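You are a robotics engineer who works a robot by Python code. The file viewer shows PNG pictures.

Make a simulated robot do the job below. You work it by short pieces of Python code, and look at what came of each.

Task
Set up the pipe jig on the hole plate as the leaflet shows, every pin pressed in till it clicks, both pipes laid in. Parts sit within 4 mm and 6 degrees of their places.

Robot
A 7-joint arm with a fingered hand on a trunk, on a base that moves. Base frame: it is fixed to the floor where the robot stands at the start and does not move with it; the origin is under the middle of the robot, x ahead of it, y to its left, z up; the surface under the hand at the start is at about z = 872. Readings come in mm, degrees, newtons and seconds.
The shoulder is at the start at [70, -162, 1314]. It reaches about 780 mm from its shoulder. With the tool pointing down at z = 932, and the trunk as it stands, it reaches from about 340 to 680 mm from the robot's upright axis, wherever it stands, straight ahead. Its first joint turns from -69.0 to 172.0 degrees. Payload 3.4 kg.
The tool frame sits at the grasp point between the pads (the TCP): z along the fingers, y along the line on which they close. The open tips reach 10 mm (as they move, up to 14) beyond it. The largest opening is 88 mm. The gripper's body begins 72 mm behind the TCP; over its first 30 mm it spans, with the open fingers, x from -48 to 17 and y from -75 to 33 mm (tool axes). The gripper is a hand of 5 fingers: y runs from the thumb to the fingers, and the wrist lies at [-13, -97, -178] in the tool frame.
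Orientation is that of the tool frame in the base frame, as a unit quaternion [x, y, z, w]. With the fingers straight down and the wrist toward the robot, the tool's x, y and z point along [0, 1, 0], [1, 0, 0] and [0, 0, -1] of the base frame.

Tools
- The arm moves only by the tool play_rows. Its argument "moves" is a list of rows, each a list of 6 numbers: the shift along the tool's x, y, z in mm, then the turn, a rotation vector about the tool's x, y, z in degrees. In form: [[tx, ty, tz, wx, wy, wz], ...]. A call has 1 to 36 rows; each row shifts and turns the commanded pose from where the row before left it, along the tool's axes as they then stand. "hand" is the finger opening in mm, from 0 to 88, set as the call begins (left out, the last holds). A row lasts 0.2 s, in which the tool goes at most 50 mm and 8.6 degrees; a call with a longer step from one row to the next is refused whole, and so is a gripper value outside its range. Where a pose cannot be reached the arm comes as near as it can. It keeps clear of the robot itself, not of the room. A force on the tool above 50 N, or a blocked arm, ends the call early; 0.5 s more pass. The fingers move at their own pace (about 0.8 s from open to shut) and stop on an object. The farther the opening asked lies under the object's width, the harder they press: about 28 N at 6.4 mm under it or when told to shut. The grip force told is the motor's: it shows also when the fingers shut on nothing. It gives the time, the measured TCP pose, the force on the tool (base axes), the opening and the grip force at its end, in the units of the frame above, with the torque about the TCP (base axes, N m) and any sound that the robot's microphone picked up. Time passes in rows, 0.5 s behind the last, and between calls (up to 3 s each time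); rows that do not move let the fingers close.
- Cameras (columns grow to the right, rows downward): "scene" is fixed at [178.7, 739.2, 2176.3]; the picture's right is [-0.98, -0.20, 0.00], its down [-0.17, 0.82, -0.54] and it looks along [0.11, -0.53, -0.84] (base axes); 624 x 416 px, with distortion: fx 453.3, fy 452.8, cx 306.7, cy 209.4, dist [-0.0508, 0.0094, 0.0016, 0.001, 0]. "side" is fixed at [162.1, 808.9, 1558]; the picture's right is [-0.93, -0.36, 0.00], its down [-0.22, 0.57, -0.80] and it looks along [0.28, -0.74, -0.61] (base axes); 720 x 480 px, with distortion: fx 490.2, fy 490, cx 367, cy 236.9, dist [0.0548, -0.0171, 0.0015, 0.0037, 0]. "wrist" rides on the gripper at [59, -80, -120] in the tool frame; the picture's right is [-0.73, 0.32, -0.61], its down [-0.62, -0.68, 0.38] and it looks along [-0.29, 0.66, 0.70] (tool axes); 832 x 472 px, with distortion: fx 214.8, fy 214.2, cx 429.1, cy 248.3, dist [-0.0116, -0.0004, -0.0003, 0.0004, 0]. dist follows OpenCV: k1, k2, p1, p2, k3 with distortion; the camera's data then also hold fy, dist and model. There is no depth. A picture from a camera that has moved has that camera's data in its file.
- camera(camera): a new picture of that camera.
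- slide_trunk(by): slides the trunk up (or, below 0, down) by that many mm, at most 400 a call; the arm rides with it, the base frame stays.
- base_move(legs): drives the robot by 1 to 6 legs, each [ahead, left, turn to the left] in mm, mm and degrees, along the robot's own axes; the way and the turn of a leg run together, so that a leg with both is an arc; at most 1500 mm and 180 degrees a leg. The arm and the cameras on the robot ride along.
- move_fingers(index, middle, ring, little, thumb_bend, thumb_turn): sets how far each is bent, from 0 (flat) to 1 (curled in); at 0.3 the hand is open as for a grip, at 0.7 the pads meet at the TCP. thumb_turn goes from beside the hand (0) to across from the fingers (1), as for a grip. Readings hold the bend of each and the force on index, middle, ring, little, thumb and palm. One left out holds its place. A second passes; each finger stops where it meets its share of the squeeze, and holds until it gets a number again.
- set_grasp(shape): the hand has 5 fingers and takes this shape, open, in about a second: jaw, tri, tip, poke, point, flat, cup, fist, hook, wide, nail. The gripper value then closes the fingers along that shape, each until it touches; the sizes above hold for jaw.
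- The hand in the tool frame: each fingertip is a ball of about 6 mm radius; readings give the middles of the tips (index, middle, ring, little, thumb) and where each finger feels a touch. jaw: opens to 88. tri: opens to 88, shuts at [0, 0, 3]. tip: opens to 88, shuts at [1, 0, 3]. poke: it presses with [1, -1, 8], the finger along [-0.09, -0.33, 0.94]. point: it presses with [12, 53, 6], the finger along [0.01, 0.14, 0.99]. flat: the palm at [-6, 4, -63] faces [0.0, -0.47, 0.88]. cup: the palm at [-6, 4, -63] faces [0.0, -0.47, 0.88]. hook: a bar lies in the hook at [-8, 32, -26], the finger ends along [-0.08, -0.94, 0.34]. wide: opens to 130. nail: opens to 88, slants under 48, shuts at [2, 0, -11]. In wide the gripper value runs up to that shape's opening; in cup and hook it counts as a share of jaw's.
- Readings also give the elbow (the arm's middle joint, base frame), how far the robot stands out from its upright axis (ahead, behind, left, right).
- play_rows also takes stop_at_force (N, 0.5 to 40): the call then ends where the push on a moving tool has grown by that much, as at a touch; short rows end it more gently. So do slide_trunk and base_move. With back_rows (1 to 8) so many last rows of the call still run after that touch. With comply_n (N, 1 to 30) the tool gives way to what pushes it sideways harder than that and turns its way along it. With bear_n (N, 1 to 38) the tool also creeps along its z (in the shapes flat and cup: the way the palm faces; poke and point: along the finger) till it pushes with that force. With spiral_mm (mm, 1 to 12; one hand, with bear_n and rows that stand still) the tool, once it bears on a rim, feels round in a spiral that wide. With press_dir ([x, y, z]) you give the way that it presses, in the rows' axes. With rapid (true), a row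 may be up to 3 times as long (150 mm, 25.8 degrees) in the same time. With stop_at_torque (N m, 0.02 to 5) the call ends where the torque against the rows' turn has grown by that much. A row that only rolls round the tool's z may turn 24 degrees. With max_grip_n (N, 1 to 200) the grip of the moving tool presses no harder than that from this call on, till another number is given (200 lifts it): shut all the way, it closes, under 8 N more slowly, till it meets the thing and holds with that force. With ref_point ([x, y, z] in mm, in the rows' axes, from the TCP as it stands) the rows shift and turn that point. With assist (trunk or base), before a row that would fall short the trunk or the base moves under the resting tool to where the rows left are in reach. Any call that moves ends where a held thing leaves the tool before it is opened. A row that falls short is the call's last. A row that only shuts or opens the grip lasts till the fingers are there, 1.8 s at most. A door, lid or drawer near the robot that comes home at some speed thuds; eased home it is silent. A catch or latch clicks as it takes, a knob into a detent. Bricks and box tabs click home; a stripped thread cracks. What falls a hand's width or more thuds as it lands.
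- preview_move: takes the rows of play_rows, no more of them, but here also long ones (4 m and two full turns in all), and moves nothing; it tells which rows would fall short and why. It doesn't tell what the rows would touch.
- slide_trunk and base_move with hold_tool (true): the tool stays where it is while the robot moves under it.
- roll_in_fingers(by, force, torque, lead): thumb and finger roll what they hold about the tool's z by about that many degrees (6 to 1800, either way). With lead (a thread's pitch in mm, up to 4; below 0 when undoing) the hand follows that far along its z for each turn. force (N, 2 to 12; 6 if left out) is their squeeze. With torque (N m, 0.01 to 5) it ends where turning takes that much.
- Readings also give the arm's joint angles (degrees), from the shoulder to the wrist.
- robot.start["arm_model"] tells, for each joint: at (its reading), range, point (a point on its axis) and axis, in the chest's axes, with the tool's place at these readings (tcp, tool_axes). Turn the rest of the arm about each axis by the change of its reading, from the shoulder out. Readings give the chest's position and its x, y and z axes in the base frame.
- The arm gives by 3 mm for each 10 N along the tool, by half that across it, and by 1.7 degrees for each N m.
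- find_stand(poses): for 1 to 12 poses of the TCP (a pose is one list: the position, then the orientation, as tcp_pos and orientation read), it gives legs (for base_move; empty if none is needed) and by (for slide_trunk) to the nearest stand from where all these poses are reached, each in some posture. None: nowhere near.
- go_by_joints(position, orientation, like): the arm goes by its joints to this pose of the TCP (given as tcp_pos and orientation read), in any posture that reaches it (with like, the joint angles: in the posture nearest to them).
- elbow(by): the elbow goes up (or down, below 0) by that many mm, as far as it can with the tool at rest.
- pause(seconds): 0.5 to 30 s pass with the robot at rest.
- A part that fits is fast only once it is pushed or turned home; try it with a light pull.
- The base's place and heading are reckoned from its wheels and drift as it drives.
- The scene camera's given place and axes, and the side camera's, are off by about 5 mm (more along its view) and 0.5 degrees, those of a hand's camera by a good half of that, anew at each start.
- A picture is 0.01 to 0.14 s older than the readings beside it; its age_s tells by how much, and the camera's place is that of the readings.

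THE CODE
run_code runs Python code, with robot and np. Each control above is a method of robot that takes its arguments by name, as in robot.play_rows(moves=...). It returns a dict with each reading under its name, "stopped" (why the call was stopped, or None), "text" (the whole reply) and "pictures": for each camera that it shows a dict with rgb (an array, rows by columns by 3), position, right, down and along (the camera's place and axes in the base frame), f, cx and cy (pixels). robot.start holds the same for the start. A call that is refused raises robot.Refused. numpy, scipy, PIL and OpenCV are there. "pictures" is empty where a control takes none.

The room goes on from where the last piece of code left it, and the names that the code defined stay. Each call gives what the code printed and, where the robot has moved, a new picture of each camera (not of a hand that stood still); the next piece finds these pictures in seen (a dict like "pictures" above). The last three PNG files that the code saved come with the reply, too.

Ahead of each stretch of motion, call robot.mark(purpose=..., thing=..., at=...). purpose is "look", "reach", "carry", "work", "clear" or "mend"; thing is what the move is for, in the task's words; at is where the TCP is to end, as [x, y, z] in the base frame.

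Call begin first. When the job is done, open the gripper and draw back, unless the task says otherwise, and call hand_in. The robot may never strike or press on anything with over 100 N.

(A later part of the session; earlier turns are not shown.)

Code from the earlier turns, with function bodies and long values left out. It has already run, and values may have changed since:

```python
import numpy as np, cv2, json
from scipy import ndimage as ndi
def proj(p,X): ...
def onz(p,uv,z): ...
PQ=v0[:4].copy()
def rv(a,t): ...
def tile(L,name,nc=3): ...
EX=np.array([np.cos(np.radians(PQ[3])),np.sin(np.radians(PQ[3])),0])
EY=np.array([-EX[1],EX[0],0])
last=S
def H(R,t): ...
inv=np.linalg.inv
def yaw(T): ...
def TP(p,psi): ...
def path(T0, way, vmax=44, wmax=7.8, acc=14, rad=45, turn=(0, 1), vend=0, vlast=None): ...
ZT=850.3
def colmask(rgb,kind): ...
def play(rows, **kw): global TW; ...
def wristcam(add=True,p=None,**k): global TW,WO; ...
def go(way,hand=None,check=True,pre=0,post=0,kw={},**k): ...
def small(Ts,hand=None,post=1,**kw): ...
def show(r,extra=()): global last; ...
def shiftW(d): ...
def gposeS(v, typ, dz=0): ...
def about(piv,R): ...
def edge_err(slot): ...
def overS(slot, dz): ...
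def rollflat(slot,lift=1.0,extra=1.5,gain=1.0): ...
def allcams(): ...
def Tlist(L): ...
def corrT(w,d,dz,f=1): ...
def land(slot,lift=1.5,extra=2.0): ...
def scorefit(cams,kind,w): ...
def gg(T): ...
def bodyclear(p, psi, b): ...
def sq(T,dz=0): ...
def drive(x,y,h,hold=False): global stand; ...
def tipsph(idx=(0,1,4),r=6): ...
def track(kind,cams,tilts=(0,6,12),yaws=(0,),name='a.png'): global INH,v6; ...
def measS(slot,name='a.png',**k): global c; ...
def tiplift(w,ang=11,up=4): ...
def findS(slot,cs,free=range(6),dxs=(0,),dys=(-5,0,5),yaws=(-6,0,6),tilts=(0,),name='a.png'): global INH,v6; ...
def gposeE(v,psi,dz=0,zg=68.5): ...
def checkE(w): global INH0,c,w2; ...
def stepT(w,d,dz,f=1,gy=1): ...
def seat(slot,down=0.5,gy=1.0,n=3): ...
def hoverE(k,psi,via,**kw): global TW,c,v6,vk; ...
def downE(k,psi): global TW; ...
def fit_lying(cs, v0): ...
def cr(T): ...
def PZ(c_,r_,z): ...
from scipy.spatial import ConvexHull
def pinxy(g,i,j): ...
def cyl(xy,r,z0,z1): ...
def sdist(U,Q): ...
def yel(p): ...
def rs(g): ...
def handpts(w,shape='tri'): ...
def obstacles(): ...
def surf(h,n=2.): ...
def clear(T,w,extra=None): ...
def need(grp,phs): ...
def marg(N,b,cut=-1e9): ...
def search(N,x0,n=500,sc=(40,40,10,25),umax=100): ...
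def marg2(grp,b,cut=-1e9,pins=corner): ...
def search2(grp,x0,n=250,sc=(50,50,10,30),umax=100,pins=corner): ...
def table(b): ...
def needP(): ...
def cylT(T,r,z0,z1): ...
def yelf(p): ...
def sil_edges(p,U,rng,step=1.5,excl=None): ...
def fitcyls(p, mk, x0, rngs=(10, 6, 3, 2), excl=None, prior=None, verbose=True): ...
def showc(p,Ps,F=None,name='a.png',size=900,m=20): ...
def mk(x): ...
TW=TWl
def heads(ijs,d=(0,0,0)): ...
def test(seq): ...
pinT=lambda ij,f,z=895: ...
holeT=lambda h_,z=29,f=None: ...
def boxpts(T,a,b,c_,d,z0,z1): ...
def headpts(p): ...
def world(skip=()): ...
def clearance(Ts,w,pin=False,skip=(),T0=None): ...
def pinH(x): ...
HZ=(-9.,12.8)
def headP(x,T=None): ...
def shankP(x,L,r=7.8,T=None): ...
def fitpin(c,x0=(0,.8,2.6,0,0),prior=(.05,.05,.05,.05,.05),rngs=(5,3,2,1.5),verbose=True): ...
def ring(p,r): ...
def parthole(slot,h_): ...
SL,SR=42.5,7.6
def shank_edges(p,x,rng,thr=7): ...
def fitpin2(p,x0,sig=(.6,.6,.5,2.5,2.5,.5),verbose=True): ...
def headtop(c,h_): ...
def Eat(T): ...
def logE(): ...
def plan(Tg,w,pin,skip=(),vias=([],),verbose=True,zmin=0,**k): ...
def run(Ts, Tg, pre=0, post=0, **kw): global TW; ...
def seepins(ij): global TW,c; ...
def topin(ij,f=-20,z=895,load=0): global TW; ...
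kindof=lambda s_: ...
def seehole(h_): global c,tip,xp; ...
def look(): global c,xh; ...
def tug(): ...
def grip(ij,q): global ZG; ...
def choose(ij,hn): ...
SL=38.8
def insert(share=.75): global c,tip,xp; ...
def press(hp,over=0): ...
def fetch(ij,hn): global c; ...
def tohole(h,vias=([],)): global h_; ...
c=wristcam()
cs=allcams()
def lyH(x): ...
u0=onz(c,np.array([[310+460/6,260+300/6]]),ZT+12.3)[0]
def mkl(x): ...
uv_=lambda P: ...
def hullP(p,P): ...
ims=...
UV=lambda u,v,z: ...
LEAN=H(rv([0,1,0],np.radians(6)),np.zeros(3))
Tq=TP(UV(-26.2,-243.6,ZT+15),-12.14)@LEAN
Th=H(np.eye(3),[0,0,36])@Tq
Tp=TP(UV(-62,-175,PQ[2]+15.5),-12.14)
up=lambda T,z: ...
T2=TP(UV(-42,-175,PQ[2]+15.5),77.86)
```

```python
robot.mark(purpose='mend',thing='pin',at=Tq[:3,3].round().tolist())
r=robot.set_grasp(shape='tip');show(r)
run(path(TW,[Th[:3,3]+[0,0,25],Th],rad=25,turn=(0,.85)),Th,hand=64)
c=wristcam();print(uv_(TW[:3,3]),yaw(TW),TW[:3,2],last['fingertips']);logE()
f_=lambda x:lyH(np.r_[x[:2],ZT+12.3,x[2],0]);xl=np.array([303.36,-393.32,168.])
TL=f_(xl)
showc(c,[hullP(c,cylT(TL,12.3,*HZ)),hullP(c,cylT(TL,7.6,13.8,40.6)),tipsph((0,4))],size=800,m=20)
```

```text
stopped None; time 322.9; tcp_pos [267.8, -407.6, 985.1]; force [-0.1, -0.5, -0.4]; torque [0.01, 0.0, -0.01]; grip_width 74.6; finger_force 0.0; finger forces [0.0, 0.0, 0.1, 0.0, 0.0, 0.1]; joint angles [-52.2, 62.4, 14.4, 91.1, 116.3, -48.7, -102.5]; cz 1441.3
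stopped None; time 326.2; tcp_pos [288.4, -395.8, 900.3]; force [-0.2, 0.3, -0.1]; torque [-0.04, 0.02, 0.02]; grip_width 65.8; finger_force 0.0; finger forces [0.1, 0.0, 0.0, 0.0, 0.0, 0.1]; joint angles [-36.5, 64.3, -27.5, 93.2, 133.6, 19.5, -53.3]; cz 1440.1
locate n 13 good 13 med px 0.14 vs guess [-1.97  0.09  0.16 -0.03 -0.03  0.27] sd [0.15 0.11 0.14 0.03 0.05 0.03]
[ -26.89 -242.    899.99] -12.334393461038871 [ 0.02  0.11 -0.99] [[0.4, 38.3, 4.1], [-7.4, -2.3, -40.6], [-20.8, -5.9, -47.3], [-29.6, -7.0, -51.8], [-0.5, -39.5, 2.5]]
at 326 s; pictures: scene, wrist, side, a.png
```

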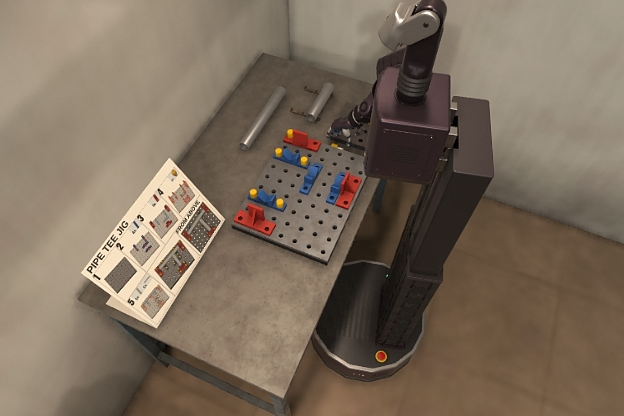

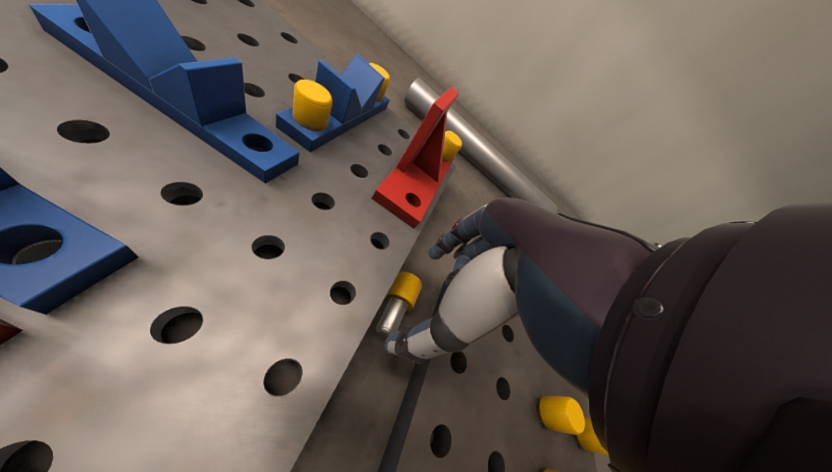

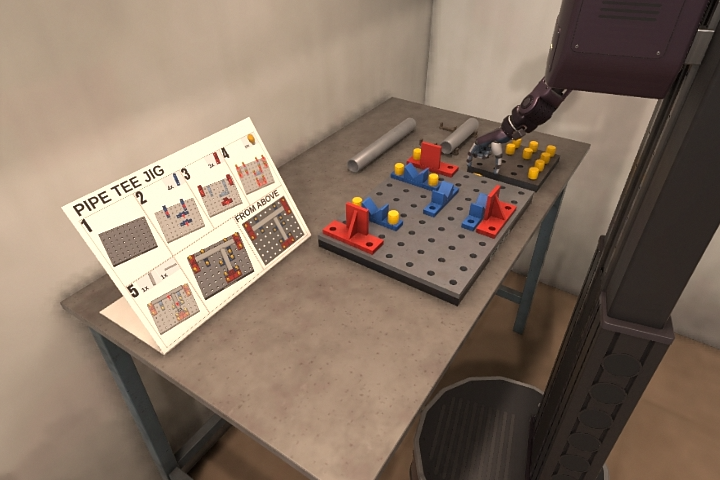

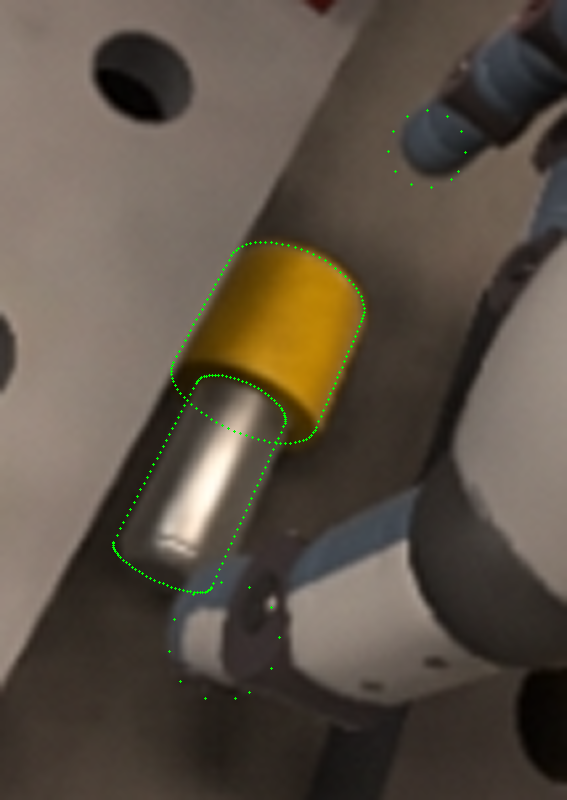

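```python
d=.5*EX-.6*EY
r=small([shiftW(d*f+[0,0,-z]) for f,z in((.6,4.5),(1,9.5),(1,14.5),(1,19.5),(1,24.5),(1,29),(1,32.5),(1,34.3))],post=1,stop_at_force=4)
c=wristcam();print(uv_(TW[:3,3]),yaw(TW),TW[:3,2],last['fingertips'])
x,F,s=fitcyls(c,lambda x:[cylT(f_(x),12.3,*HZ)],xl,rngs=(4,3,2),prior=np.array([0,0,.3]));TL=f_(x)
print('ends in tool',[(inv(TW)@TL@[0,0,z,1])[:3] for z in(-10,40.6)])
showc(c,[hullP(c,cylT(TL,12.3,*HZ)),hullP(c,cylT(TL,7.6,13.8,40.6)),tipsph((0,4))],size=800,m=20)
```

```text
stopped None; time 328.2; tcp_pos [287.9, -396.5, 867.3]; force [0.1, -0.4, -0.4]; torque [0.01, 0.0, -0.01]; grip_width 65.8; finger_force 0.0; finger forces [0.0, 0.1, 0.0, 0.1, 0.0, 0.1]; joint angles [-31.9, 56.7, -27.1, 84.0, 127.2, 13.8, -52.7]; cz 1440.1
locate n 10 good 9 med px 0.09 vs guess [ 0.61 -0.16 -1.19  0.01  0.07 -0.02] sd [0.13 0.15 0.11 0.04 0.07 0.06]
[ -26.78 -242.86  867.03] -12.344681145123554 [ 0.02  0.1  -0.99] [[0.4, 38.3, 4.1], [-7.4, -2.3, -40.6], [-20.8, -5.9, -47.3], [-29.6, -7.0, -51.8], [-0.5, -39.5, 2.5]]
fit [ 303.08 -393.96  169.38] n [62] mad 0.30
ends in tool [array([ 0.69, 25.49,  4.56]), array([ -0.82, -25.09,   4.34])]
at 328 s; pictures: scene, wrist, side, a.png
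```

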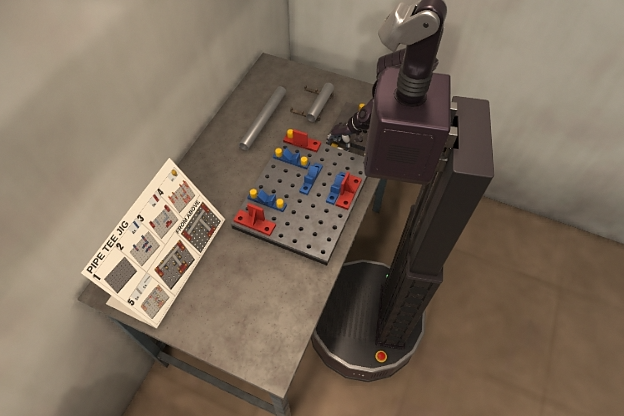

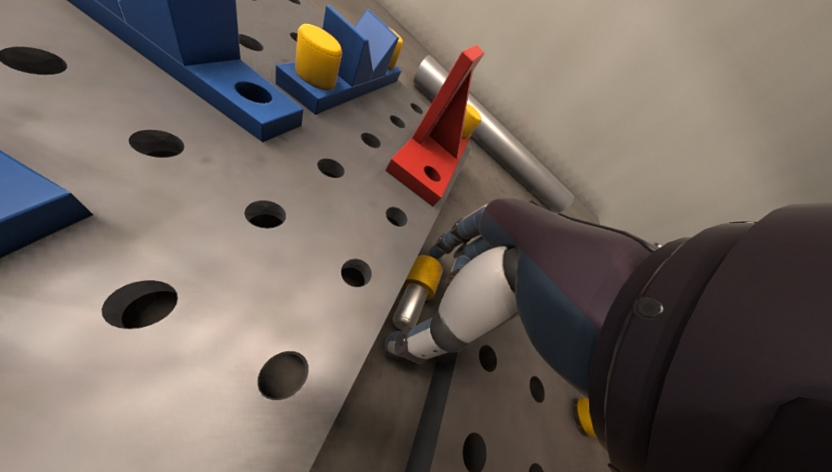

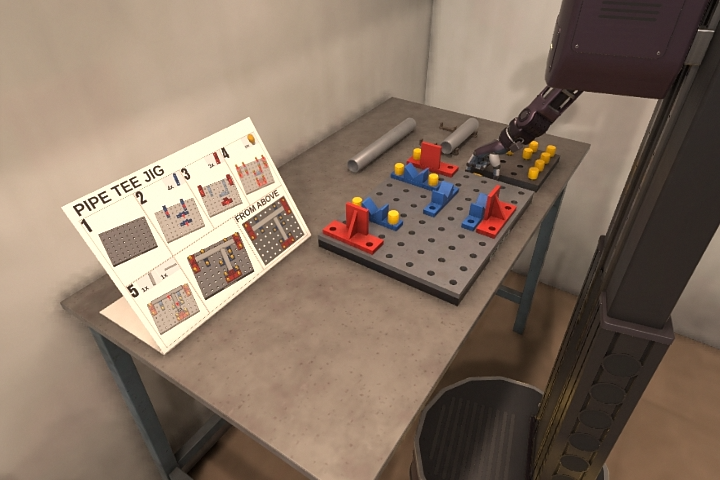

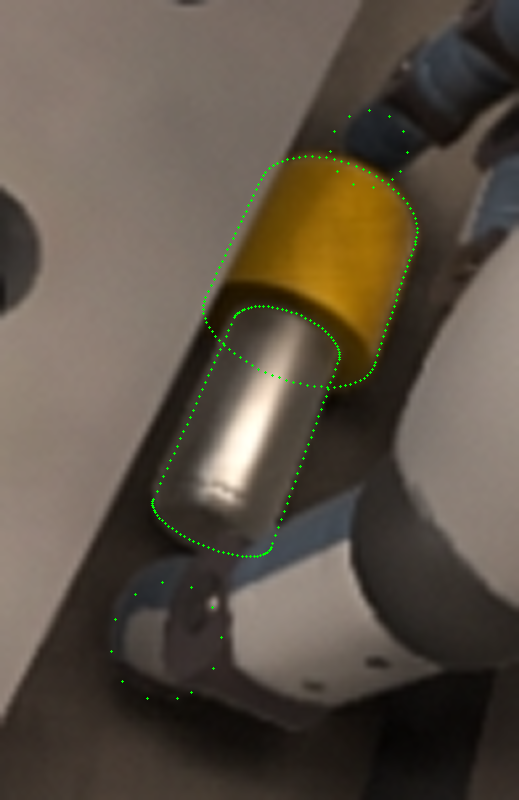

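```python
r=play([[0,0,1.2,0,0,0]]+[[0]*6]*6,hand=42,max_grip_n=6)
c=wristcam();print(uv_(TW[:3,3]),last['fingertips'])
x,F,s=fitcyls(c,lambda x:[cylT(f_(x),12.3,*HZ)],x,rngs=(4,3,2),prior=np.array([0,0,.3]));TL=f_(x)
print('ends in tool',[(inv(TW)@TL@[0,0,z,1])[:3] for z in(-10,40.6)])
showc(c,[hullP(c,cylT(TL,12.3,*HZ)),hullP(c,cylT(TL,7.6,13.8,40.6)),tipsph((0,4))],size=800,m=20)
```

```text
stopped None; time 330.0; tcp_pos [287.9, -398.0, 866.3]; force [-0.8, -1.0, -0.1]; torque [0.03, -0.01, 0.0]; grip_width 46.9; finger_force 5.8; finger forces [5.4, 0.0, 0.0, 0.0, 5.4, 0.1]; joint angles [-31.7, 56.4, -27.2, 83.6, 127.0, 13.6, -52.8]; cz 1440.1
  * mean force [0.12, -0.06, -0.05]
  * touch [[-0.3, 23.8, 2.9], None, None, None, [0.5, -28.3, 3.0]]
locate n 10 good 9 med px 0.08 vs guess [-0.3   0.21  0.45 -0.04  0.03 -0.06] sd [0.13 0.14 0.1  0.04 0.07 0.06]
[ -26.77 -242.85  865.28] [[0.0, 26.4, 3.0], [-8.0, -3.1, -46.6], [-21.3, -6.0, -52.4], [-30.0, -7.8, -56.4], [-0.1, -33.3, 1.6]]
fit [ 302.12 -394.34  169.45] n [64] mad 0.28
ends in tool [array([ 0.31, 24.62,  2.75]), array([ -1.25, -25.96,   2.54])]
at 330 s; pictures: scene, wrist, side, a.png
```

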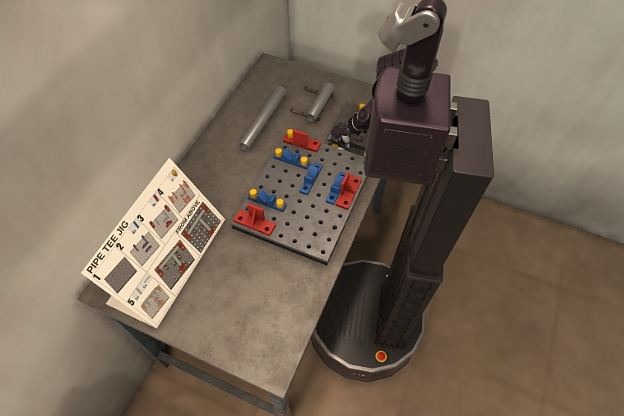

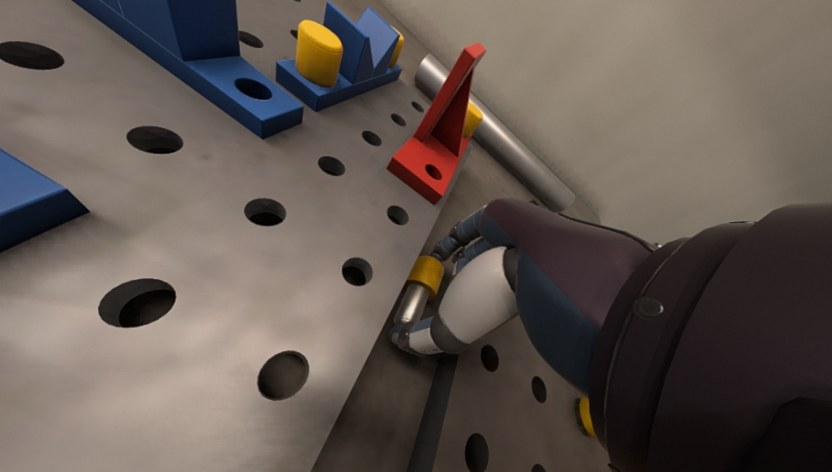

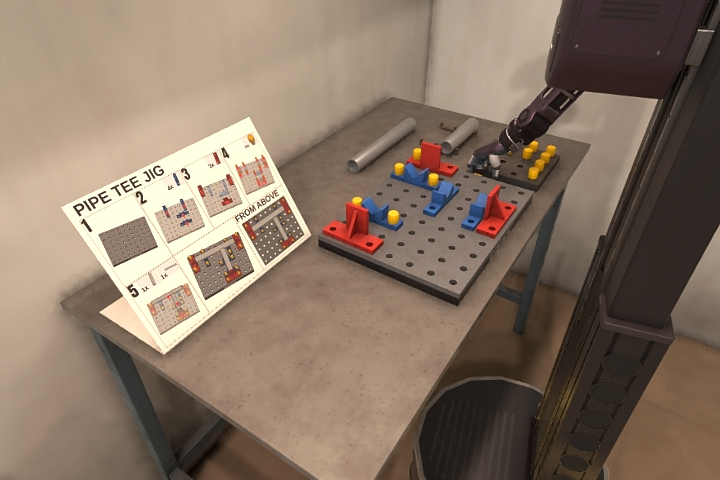

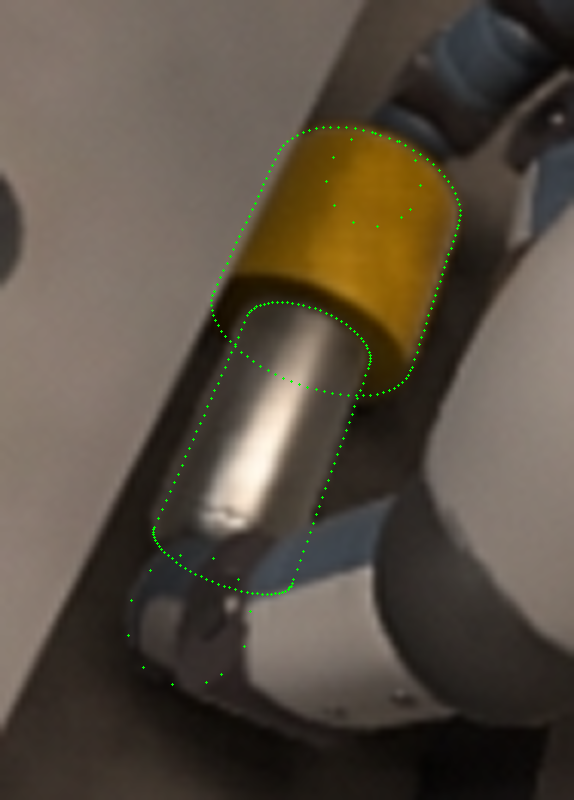

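```python
Tp=TP(UV(-62,-175,PQ[2]+18.5),-12.14);p0=TW[:3,3]
robot.mark(purpose='mend',thing='pin',at=Tp[:3,3].round().tolist())
go([p0-5*EY+[0,0,8],p0-5*EY+[0,0,52],Tp[:3,3]+[0,0,12],Tp],vmax=16,acc=5,rad=18,turn=(.4,.9),post=1)
c=wristcam();print(uv_(TW[:3,3]),last['fingertips'])
g_=lambda x:lyH(np.r_[x[:4],0])
o=(TW@[0,14.6,2.7,1])[:3]
x,F,s=fitcyls(c,lambda x:[cylT(g_(x),12.3,*HZ)],np.r_[o,169],rngs=(4,3,2),prior=np.array([.1,.1,.6,.3]));TL=g_(x)
print('ends in tool',[(inv(TW)@TL@[0,0,z,1])[:3] for z in(-10,40.6)],'height',x[2]-12.3-PQ[2])
showc(c,[hullP(c,cylT(TL,12.3,*HZ)),hullP(c,cylT(TL,7.6,13.8,40.6)),tipsph((0,4))],size=800,m=20)
```

```text
stopped None; time 332.8; tcp_pos [267.5, -323.4, 904.4]; force [-0.2, 0.1, -0.3]; torque [0.01, -0.02, -0.02]; grip_width 47.1; finger_force 5.8; finger forces [5.2, 0.0, 0.0, 0.0, 5.2, 0.1]; joint angles [-32.3, 61.1, -38.8, 107.0, 144.7, 41.7, -72.2]; cz 1440.1
  * touch [[-0.4, 22.9, 3.4], None, None, None, [-0.7, -28.6, 2.9]]
rows 13 W [ 267.59 -317.75  903.17] yaw -12.14
locate n 19 good 18 med px 0.13 vs guess [-0.49  1.08 -0.15  0.11  0.15 -0.12] sd [0.13 0.11 0.13 0.02 0.04 0.03]
[ -62.62 -175.45  902.89] [[0.0, 26.4, 3.0], [-7.9, -2.8, -49.2], [-20.7, -4.9, -54.8], [-30.6, -5.4, -59.1], [0.0, -32.9, 3.0]]
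fit [ 280.92 -320.66  900.41  168.13] n [67] mad 0.11
ends in tool [array([ 0.42, 24.25,  2.54]), array([  0.26, -26.35,   2.41])] height 3.437765959569674
at 333 s; pictures: scene, wrist, side, a.png
```

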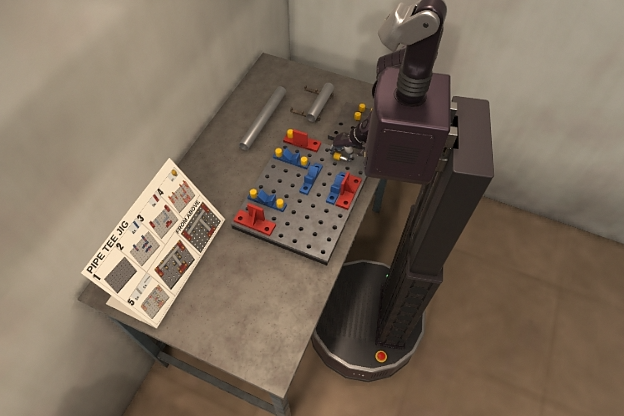

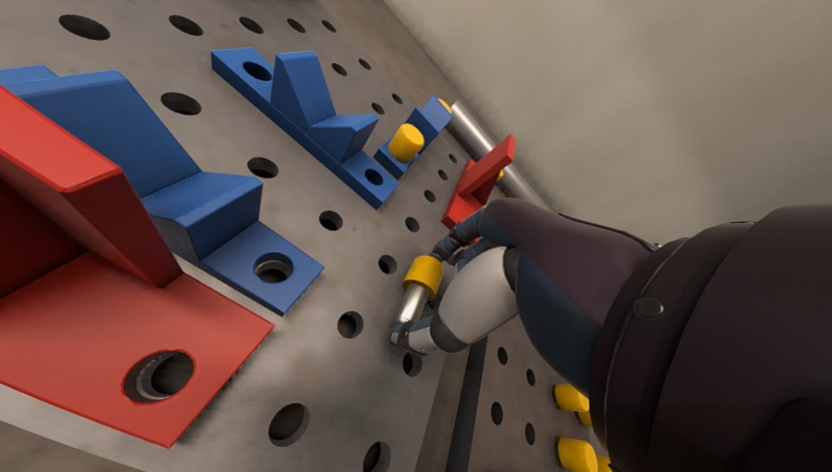

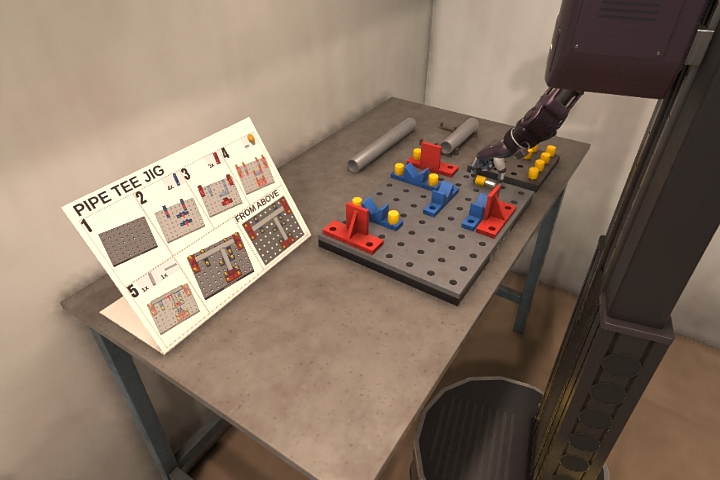

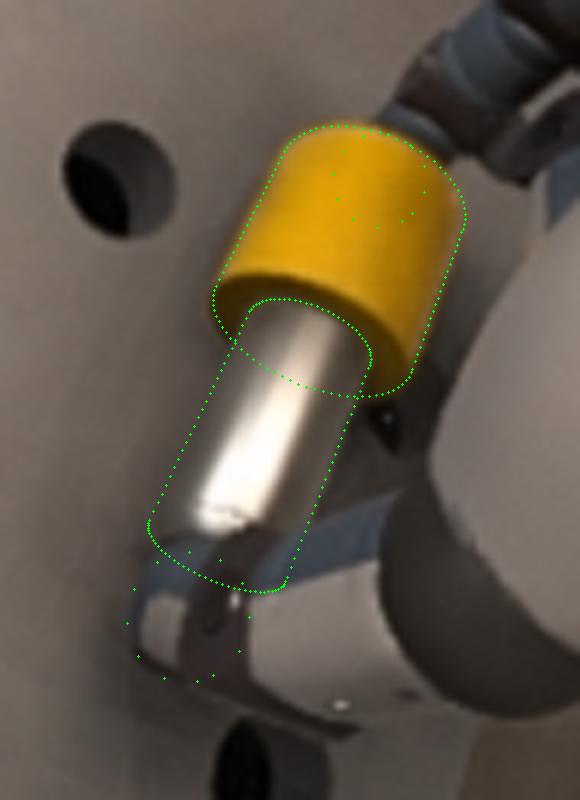

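```python
r=play([[0,0,d,0,0,0] for d in(1.8,1.2,.7,.5)]+[[0]*6]*2,stop_at_force=2,max_grip_n=3)
c=wristcam();print(uv_(TW[:3,3]))
```

```text
stopped stopped in row 6: the force on the tool changed by as much as was asked; the commanded pose now lies on the row's line, as far along as the tool got; time 335.2; tcp_pos [268.1, -322.4, 899.6]; force [-0.2, 0.2, -0.2]; torque [0.01, -0.01, 0.0]; grip_width 48.1; finger_force 3.1; finger forces [2.8, 0.1, 0.0, 0.0, 2.9, 0.1]; joint angles [-31.9, 60.5, -39.0, 106.2, 144.5, 41.3, -72.2]; cz 1440.1
  * mean force [-0.28, -0.27, 1.12]
  * touch [[-0.3, 23.8, 3.8], None, None, None, [-0.3, -28.0, 2.8]]
  * stopped in row 6 the force on the tool changed by as much as was asked; the commanded pose now lies on the row's line, as far along as the tool got
  (pose from readings) [-1.04 -0.24  0.56]
locate n 18 good 17 med px 0.11 vs guess [ 0.14 -1.22  0.07  0.07 -0.01  0.03] sd [0.12 0.11 0.13 0.03 0.04 0.02]
[ -62.52 -175.15  899.77]
at 335 s; pictures: scene, wrist, side
```

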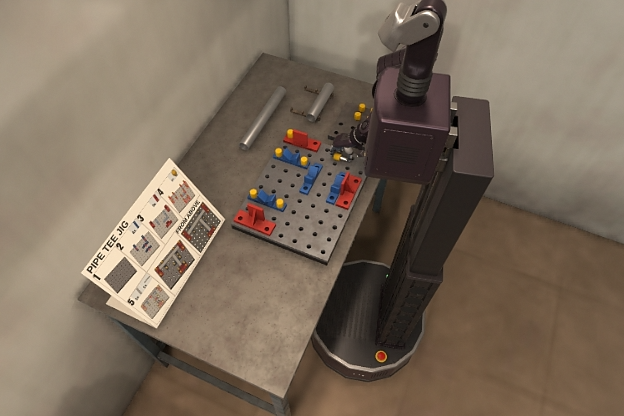

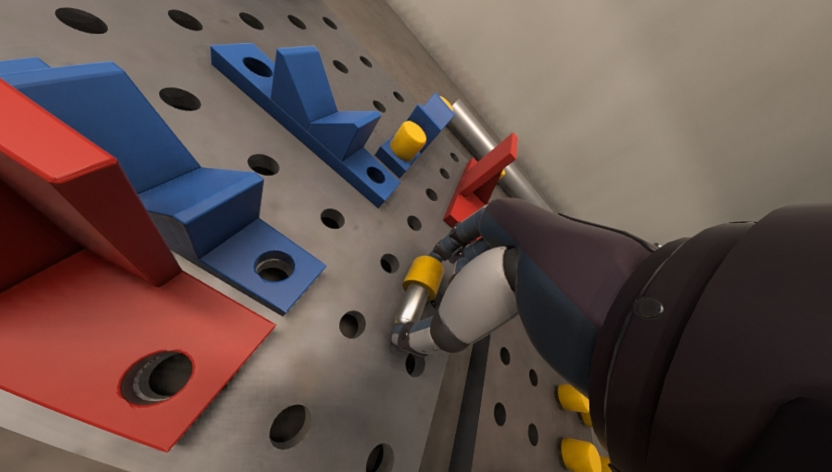

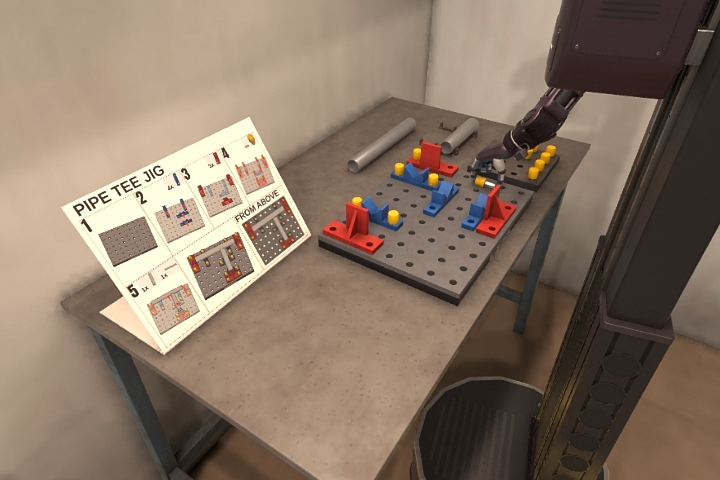

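```python
T2=TP(UV(-45.2,-175.3,PQ[2]+15.6),77.86);Th=up(T2,24)
robot.mark(purpose='mend',thing='pin',at=T2[:3,3].round().tolist())
Ts=path(TW,[TW[:3,3]+[0,0,30],up(Th,4)[:3,3],Th],rad=8,turn=(.45,.95),acc=10)
print(len(Ts),[(round(T[2,3]),round(yaw(T))) for T in Ts])
run(Ts,Th,pre=1,hand=57)
c=wristcam();print(uv_(TW[:3,3]),last['fingertips']);logE()
f_=lambda x:lyH(np.r_[x[:2],PQ[2]+12.3,x[2],0])
x,F,s=fitcyls(c,lambda x:[cylT(f_(x),12.3,*HZ)],np.r_[UV(-48,-175,0)[:2],168],rngs=(12,8,4,3,2),prior=np.array([0,0,.1]));TL=f_(x)
print('origin',uv_(TL[:3,3]),'ends in tool',[(inv(TW)@TL@[0,0,z,1])[:3] for z in(-10,40.6)])
showc(c,[hullP(c,cylT(TL,12.3,*HZ)),hullP(c,cylT(TL,7.6,13.8,40.6)),tipsph((0,4))],size=800,m=20)
```

```text
17 [(906, -12), (921, -12), (923, -8), (925, -1), (926, 6), (928, 14), (929, 22), (929, 29), (929, 37), (929, 45), (929, 53), (929, 60), (928, 66), (928, 72), (927, 75), (927, 77), (924, 78)]
stopped None; time 339.7; tcp_pos [282.3, -326.0, 924.6]; force [-0.2, 0.0, -1.4]; torque [-0.05, -0.01, 0.03]; grip_width 58.0; finger_force 0.0; finger forces [0.1, 0.0, 0.0, 0.0, 0.0, 0.0]; joint angles [-26.4, 61.0, -17.5, 90.2, 106.0, -44.4, -101.8]; cz 1439.6
locate n 18 good 18 med px 0.07 vs guess [-1.01  1.17  0.14  0.3   0.07  0.08] sd [0.26 0.15 0.12 0.03 0.06 0.04]
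[ -45.51 -175.64  923.38] [[0.2, 33.6, 3.2], [-8.0, -3.4, -39.5], [-20.8, -6.1, -46.8], [-29.9, -6.9, -51.9], [0.6, -35.9, 2.6]]
fit [ 284.24 -327.33  163.54] n [18] mad 0.16
origin [ -43.71 -180.86  896.97] ends in tool [array([-11.81,  -6.12,  26.36]), array([38.64, -2.23, 26.47])]
at 340 s; pictures: scene, wrist, side, a.png
```

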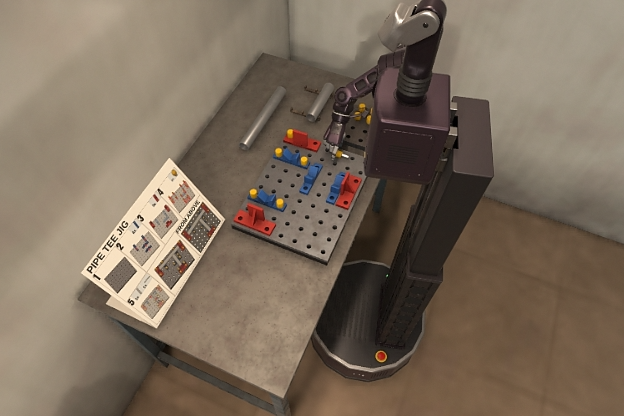

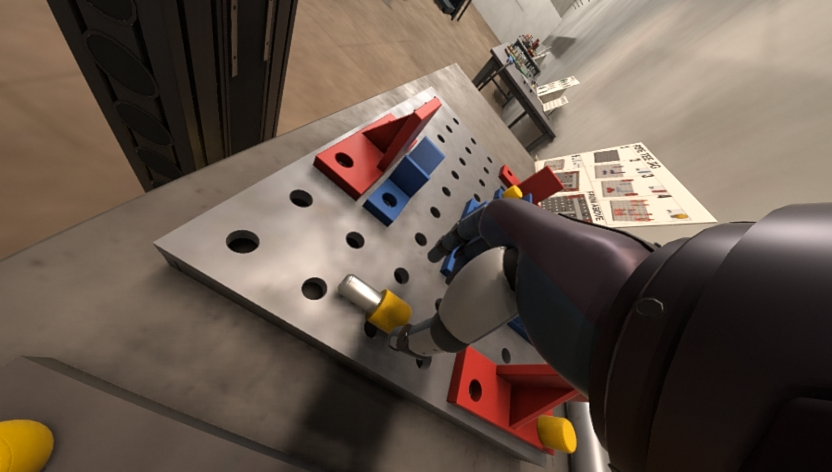

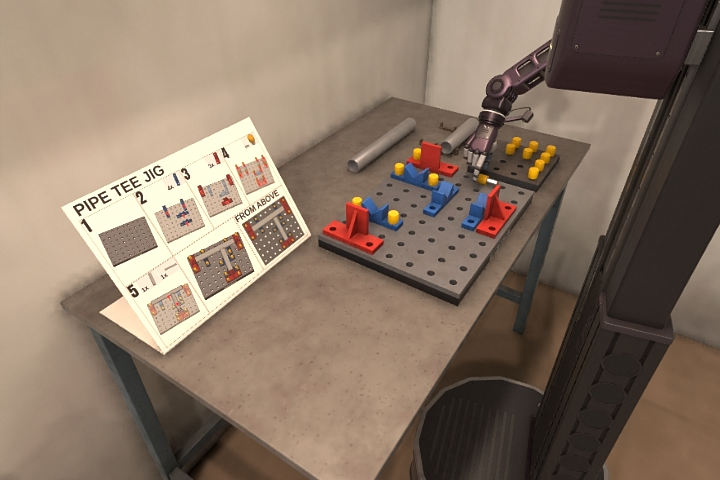

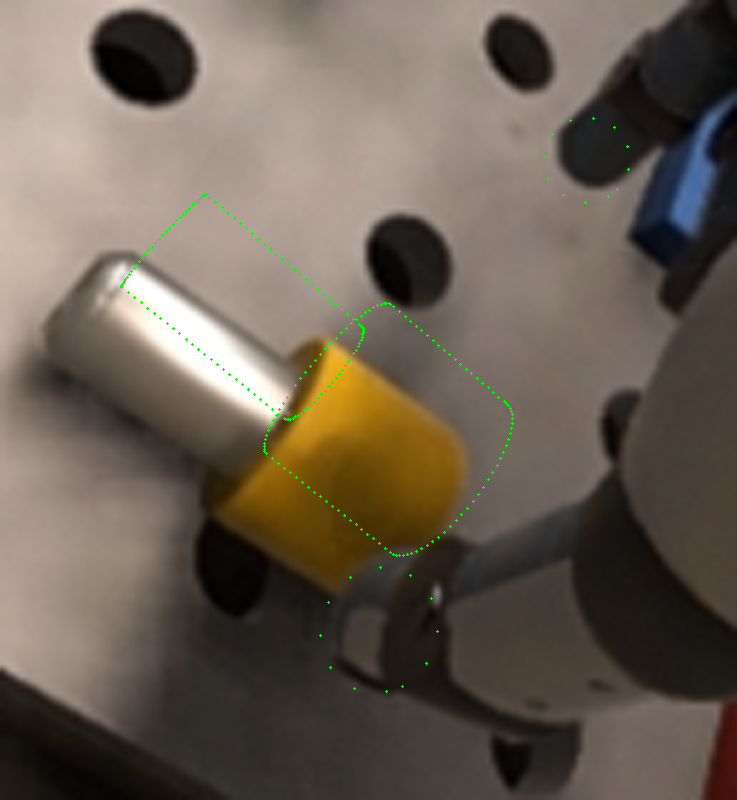

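```python
def findly(z=None):
    global c,TL,x
    c=wristcam(verbose=False);zz=(PQ[2] if z is None else z)+12.3
    m=colmask(c['rgb'],'P');lab,k=ndi.label(m);cs_=[onz(c,np.array([ndi.center_of_mass(lab==i)[::-1]]),zz)[0] for i in range(1,k+1) if (lab==i).sum()>60]
    o=min(cs_,key=lambda a:np.linalg.norm(a[:2]-TW[:2,3]))
    f_=lambda x:lyH(np.r_[x[:2],zz,x[2],0])
    x,F,s=fitcyls(c,lambda x:[cylT(f_(x),12.3,*HZ)],np.r_[o[:2]+2*EX[:2],168],rngs=(6,4,3,2),prior=np.array([0,0,.1]));TL=f_(x)
    print('origin',uv_(TL[:3,3]),'ends in tool',[(inv(TW)@TL@[0,0,z,1])[:3] for z in(-10,40.6)])
    showc(c,[hullP(c,cylT(TL,12.3,*HZ)),hullP(c,cylT(TL,7.6,13.8,40.6)),tipsph((0,4))],size=800,m=20)
findly();findly()
```

```text
fit [ 279.32 -335.42  167.97] n [52] mad 0.22
origin [ -46.82 -189.8   896.97] ends in tool [array([ -8.71, -14.28,  26.33]), array([ 41.89, -14.29,  26.42])]
fit [ 279.26 -335.38  168.11] n [52] mad 0.24
origin [ -46.89 -189.78  896.97] ends in tool [array([ -8.64, -14.24,  26.32]), array([ 41.96, -14.37,  26.42])]
at 340 s; pictures: a.png
```

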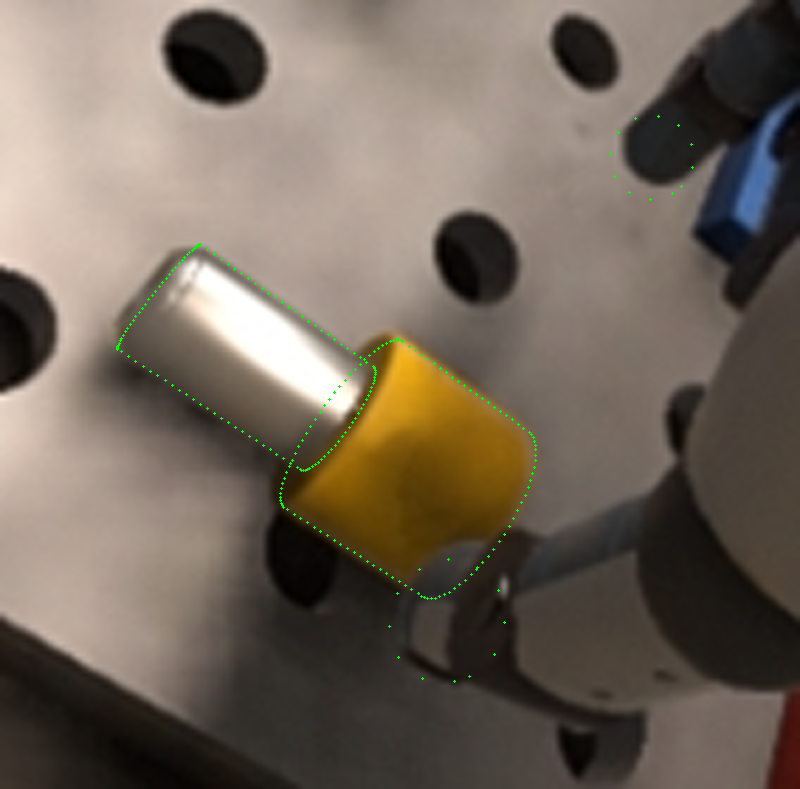

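```python
Tg=TW@H(np.eye(3),[-2.4,-14.0,23.5])
go([(TW@[-2.4,-14,3,1])[:3],Tg],rad=10,acc=8,post=1,hand=42)
findly();print(last['fingertips'],uv_(TW[:3,3]))
```

```text
stopped None; time 341.1; tcp_pos [283.2, -340.7, 901.0]; force [-0.6, 0.9, -0.9]; torque [-0.01, 0.02, -0.01]; grip_width 41.1; finger_force 0.0; finger forces [0.0, 0.0, 0.0, 0.1, 0.0, 0.0]; joint angles [-22.6, 56.9, -18.1, 81.7, 106.8, -48.3, -108.0]; cz 1439.6
rows 5 W [ 282.99 -335.92  899.81] yaw 77.96
fit [ 279.63 -335.01  170.32] n [47] mad 0.22
origin [ -46.6  -189.34  896.97] ends in tool [array([-5.45,  0.12,  3.26]), array([45.1 , -2.01,  3.32])]
[[0.1, 25.6, 3.9], [-8.0, -2.5, -38.7], [-21.1, -6.1, -46.2], [-29.9, -6.9, -51.9], [1.1, -27.3, 3.6]] [ -42.06 -189.05  900.24]
at 341 s; pictures: scene, wrist, side, a.png
```

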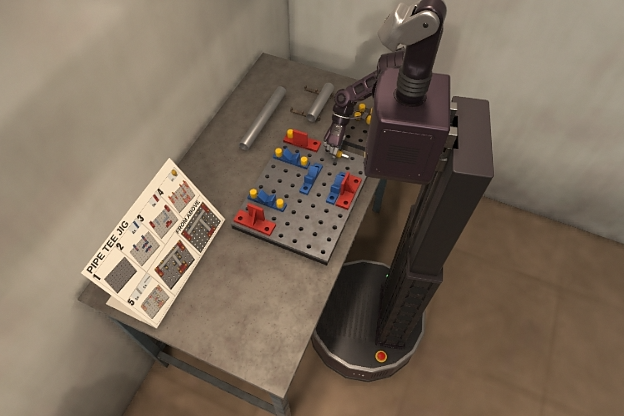

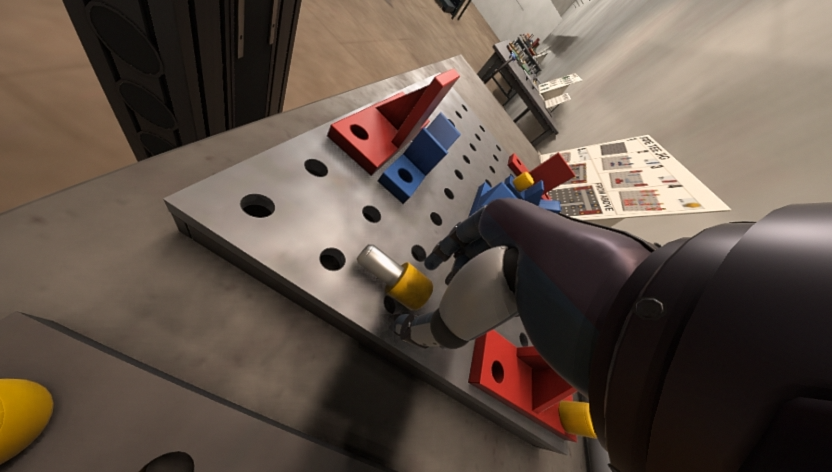

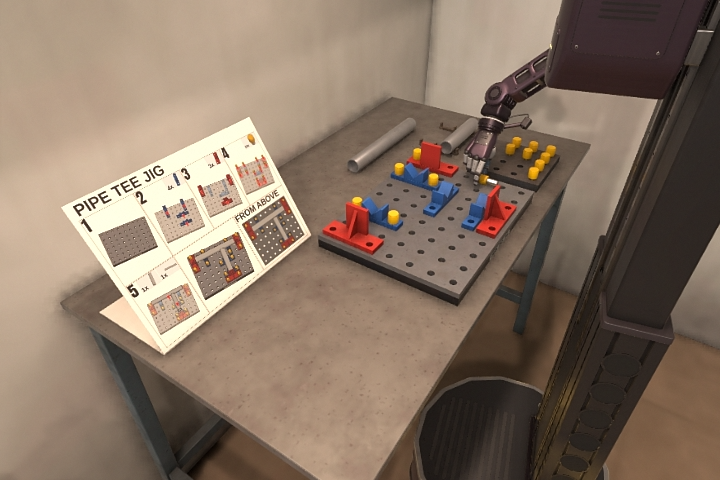

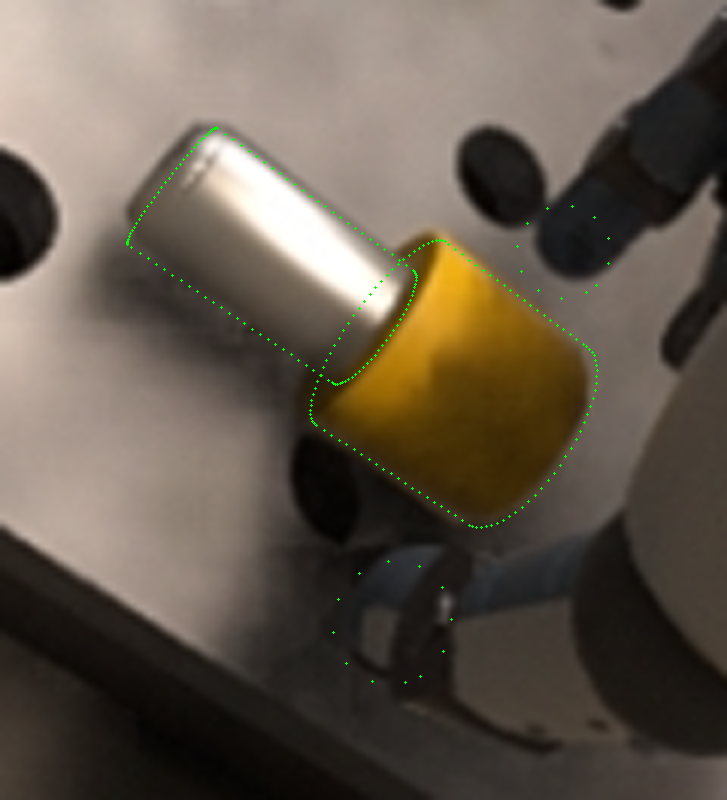

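```python
r=play([[1.2,0,0,0,0,0]]+[[0]*6]*8,hand=16,max_grip_n=4)
findly();print(last['fingertips'],uv_(TW[:3,3]))
```

```text
stopped None; time 342.9; tcp_pos [281.5, -340.3, 902.2]; force [-0.4, -1.1, -0.3]; torque [-0.02, 0.0, -0.04]; grip_width 22.6; finger_force 4.6; finger forces [3.6, 0.1, 0.0, 0.0, 3.5, 0.0]; joint angles [-22.9, 57.0, -17.9, 81.9, 106.8, -48.2, -108.1]; cz 1439.6
  * mean force [-0.03, -0.06, 0.05]
  * touch [[0.2, 11.4, 2.9], None, None, None, [0.4, -11.9, 2.9]]
fit [ 284.33 -334.07  173.05] n [35] mad 0.23
origin [ -42.2  -187.43  896.97] ends in tool [array([-10.69,   2.94,   3.64]), array([39.71, -1.58,  3.69])]
[[0.4, 15.8, 3.0], [-7.4, -3.2, -46.2], [-21.1, -5.2, -51.9], [-31.3, -6.2, -57.1], [0.1, -17.3, 1.9]] [ -42.92 -189.5   900.61]
at 343 s; pictures: scene, wrist, side, a.png
```

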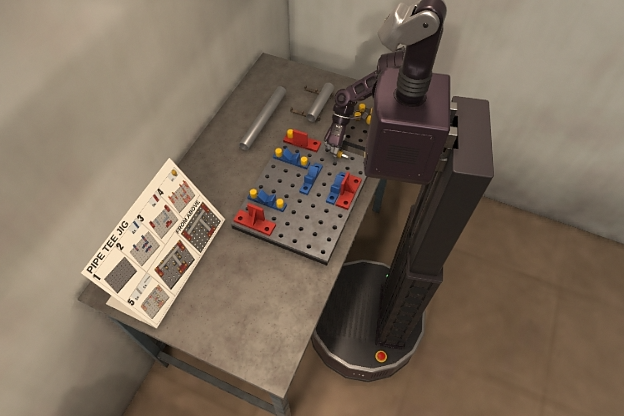

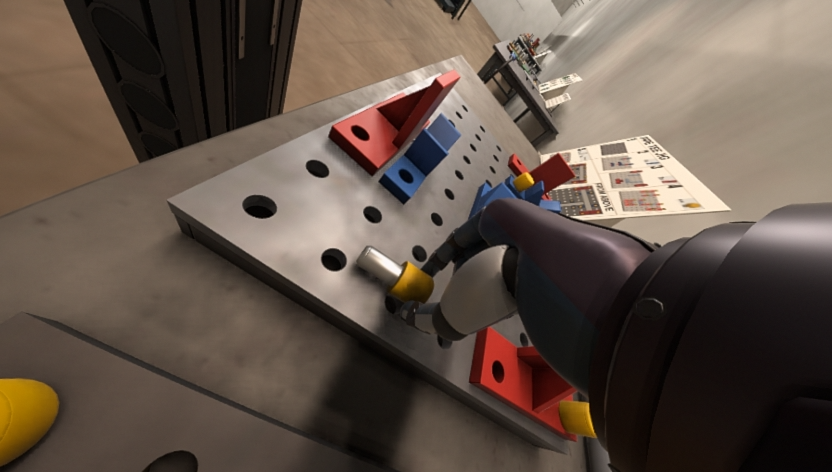

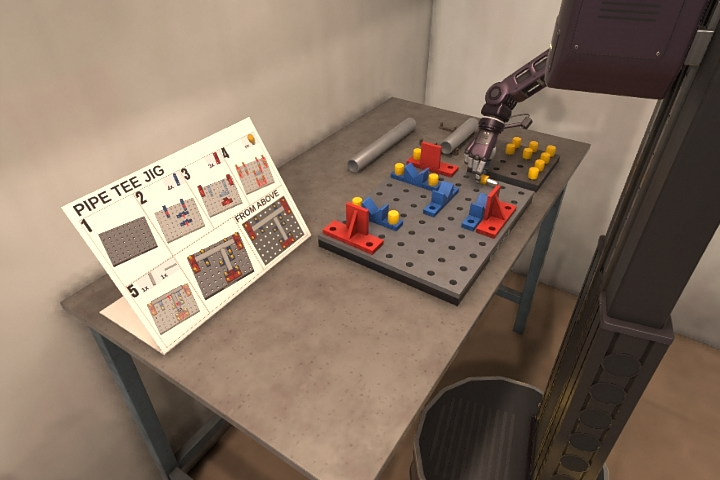

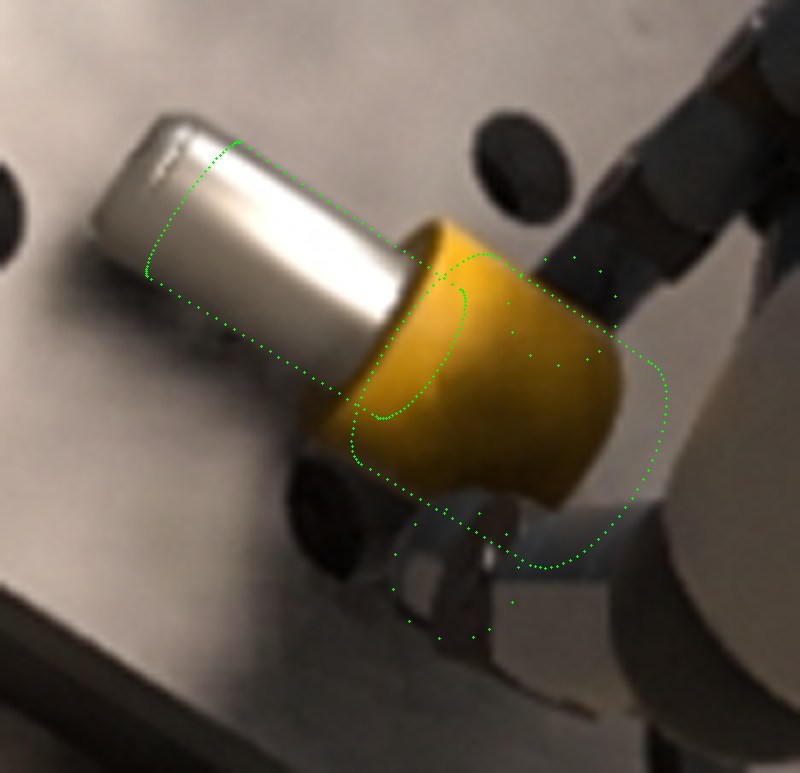

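```python
robot.mark(purpose='mend',thing='pin',at=(TW@[30,0,-40,1])[:3].round().tolist())
u=np.linspace(0,1,13)[1:];u=u*u*(3-2*u)*.6+.4*u
P=np.c_[30*(1-np.cos(u*np.pi/2)),0*u,-40*np.sin(u*np.pi/2)]
r=small([TW@H(np.eye(3),q_) for q_ in P],post=2)
c=wristcam();print(uv_(TW[:3,3]),last['fingertips'])
best=None
for a in(0,10,20,35,50,65,85):
    x0=np.array([.3+3.5*np.sin(np.radians(a)),.3,2.8+3.5*np.cos(np.radians(a)),0,a])
    x,F,tip=fitpin2(c,x0,sig=(1,.7,1,4,8,.5),verbose=False)
    e=np.r_[sdist(proj(c,headP(x)),F[0])-x[5],sdist(proj(c,shankP(x,SL,SR)),F[1])];sc=(np.abs(e)<.5).sum()
    if best is None or sc>best[0]: best=(sc,x,F,tip)
sc,xp,F,tip=best;print(sc,xp,tip)
cs=allcams();tile([showc(p,[hullP(p,headP(xp)),hullP(p,shankP(xp,SL,SR))],name=None,size=700,m=15) for p in cs[::2]],'a.png')
```

```text
stopped None; time 345.8; tcp_pos [252.1, -333.7, 941.9]; force [0.0, 0.4, -1.1]; torque [-0.01, -0.04, -0.03]; grip_width 22.6; finger_force 4.2; finger forces [3.6, 0.1, 0.0, 0.1, 3.5, 0.0]; joint angles [-38.0, 65.4, -12.0, 95.4, 111.5, -40.0, -105.6]; cz 1440.1
  * mean force [-0.27, -0.02, -0.37]
  * touch [[0.5, 12.6, 3.4], None, None, None, [0.8, -11.9, 3.2]]
locate n 16 good 16 med px 0.05 vs guess [-1.21  0.26  0.26 -0.01  0.03 -0.  ] sd [0.28 0.17 0.14 0.03 0.06 0.04]
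[ -73.44 -190.1   939.68] [[0.4, 15.8, 3.0], [-7.4, -3.2, -46.2], [-21.1, -5.2, -51.9], [-31.3, -6.2, -57.1], [0.1, -17.3, 1.9]]
111 [ 4.31  0.25  2.64  4.54 75.52 -0.  ] [41.83 -2.   12.25]
at 346 s; pictures: scene, wrist, side, a.png
```

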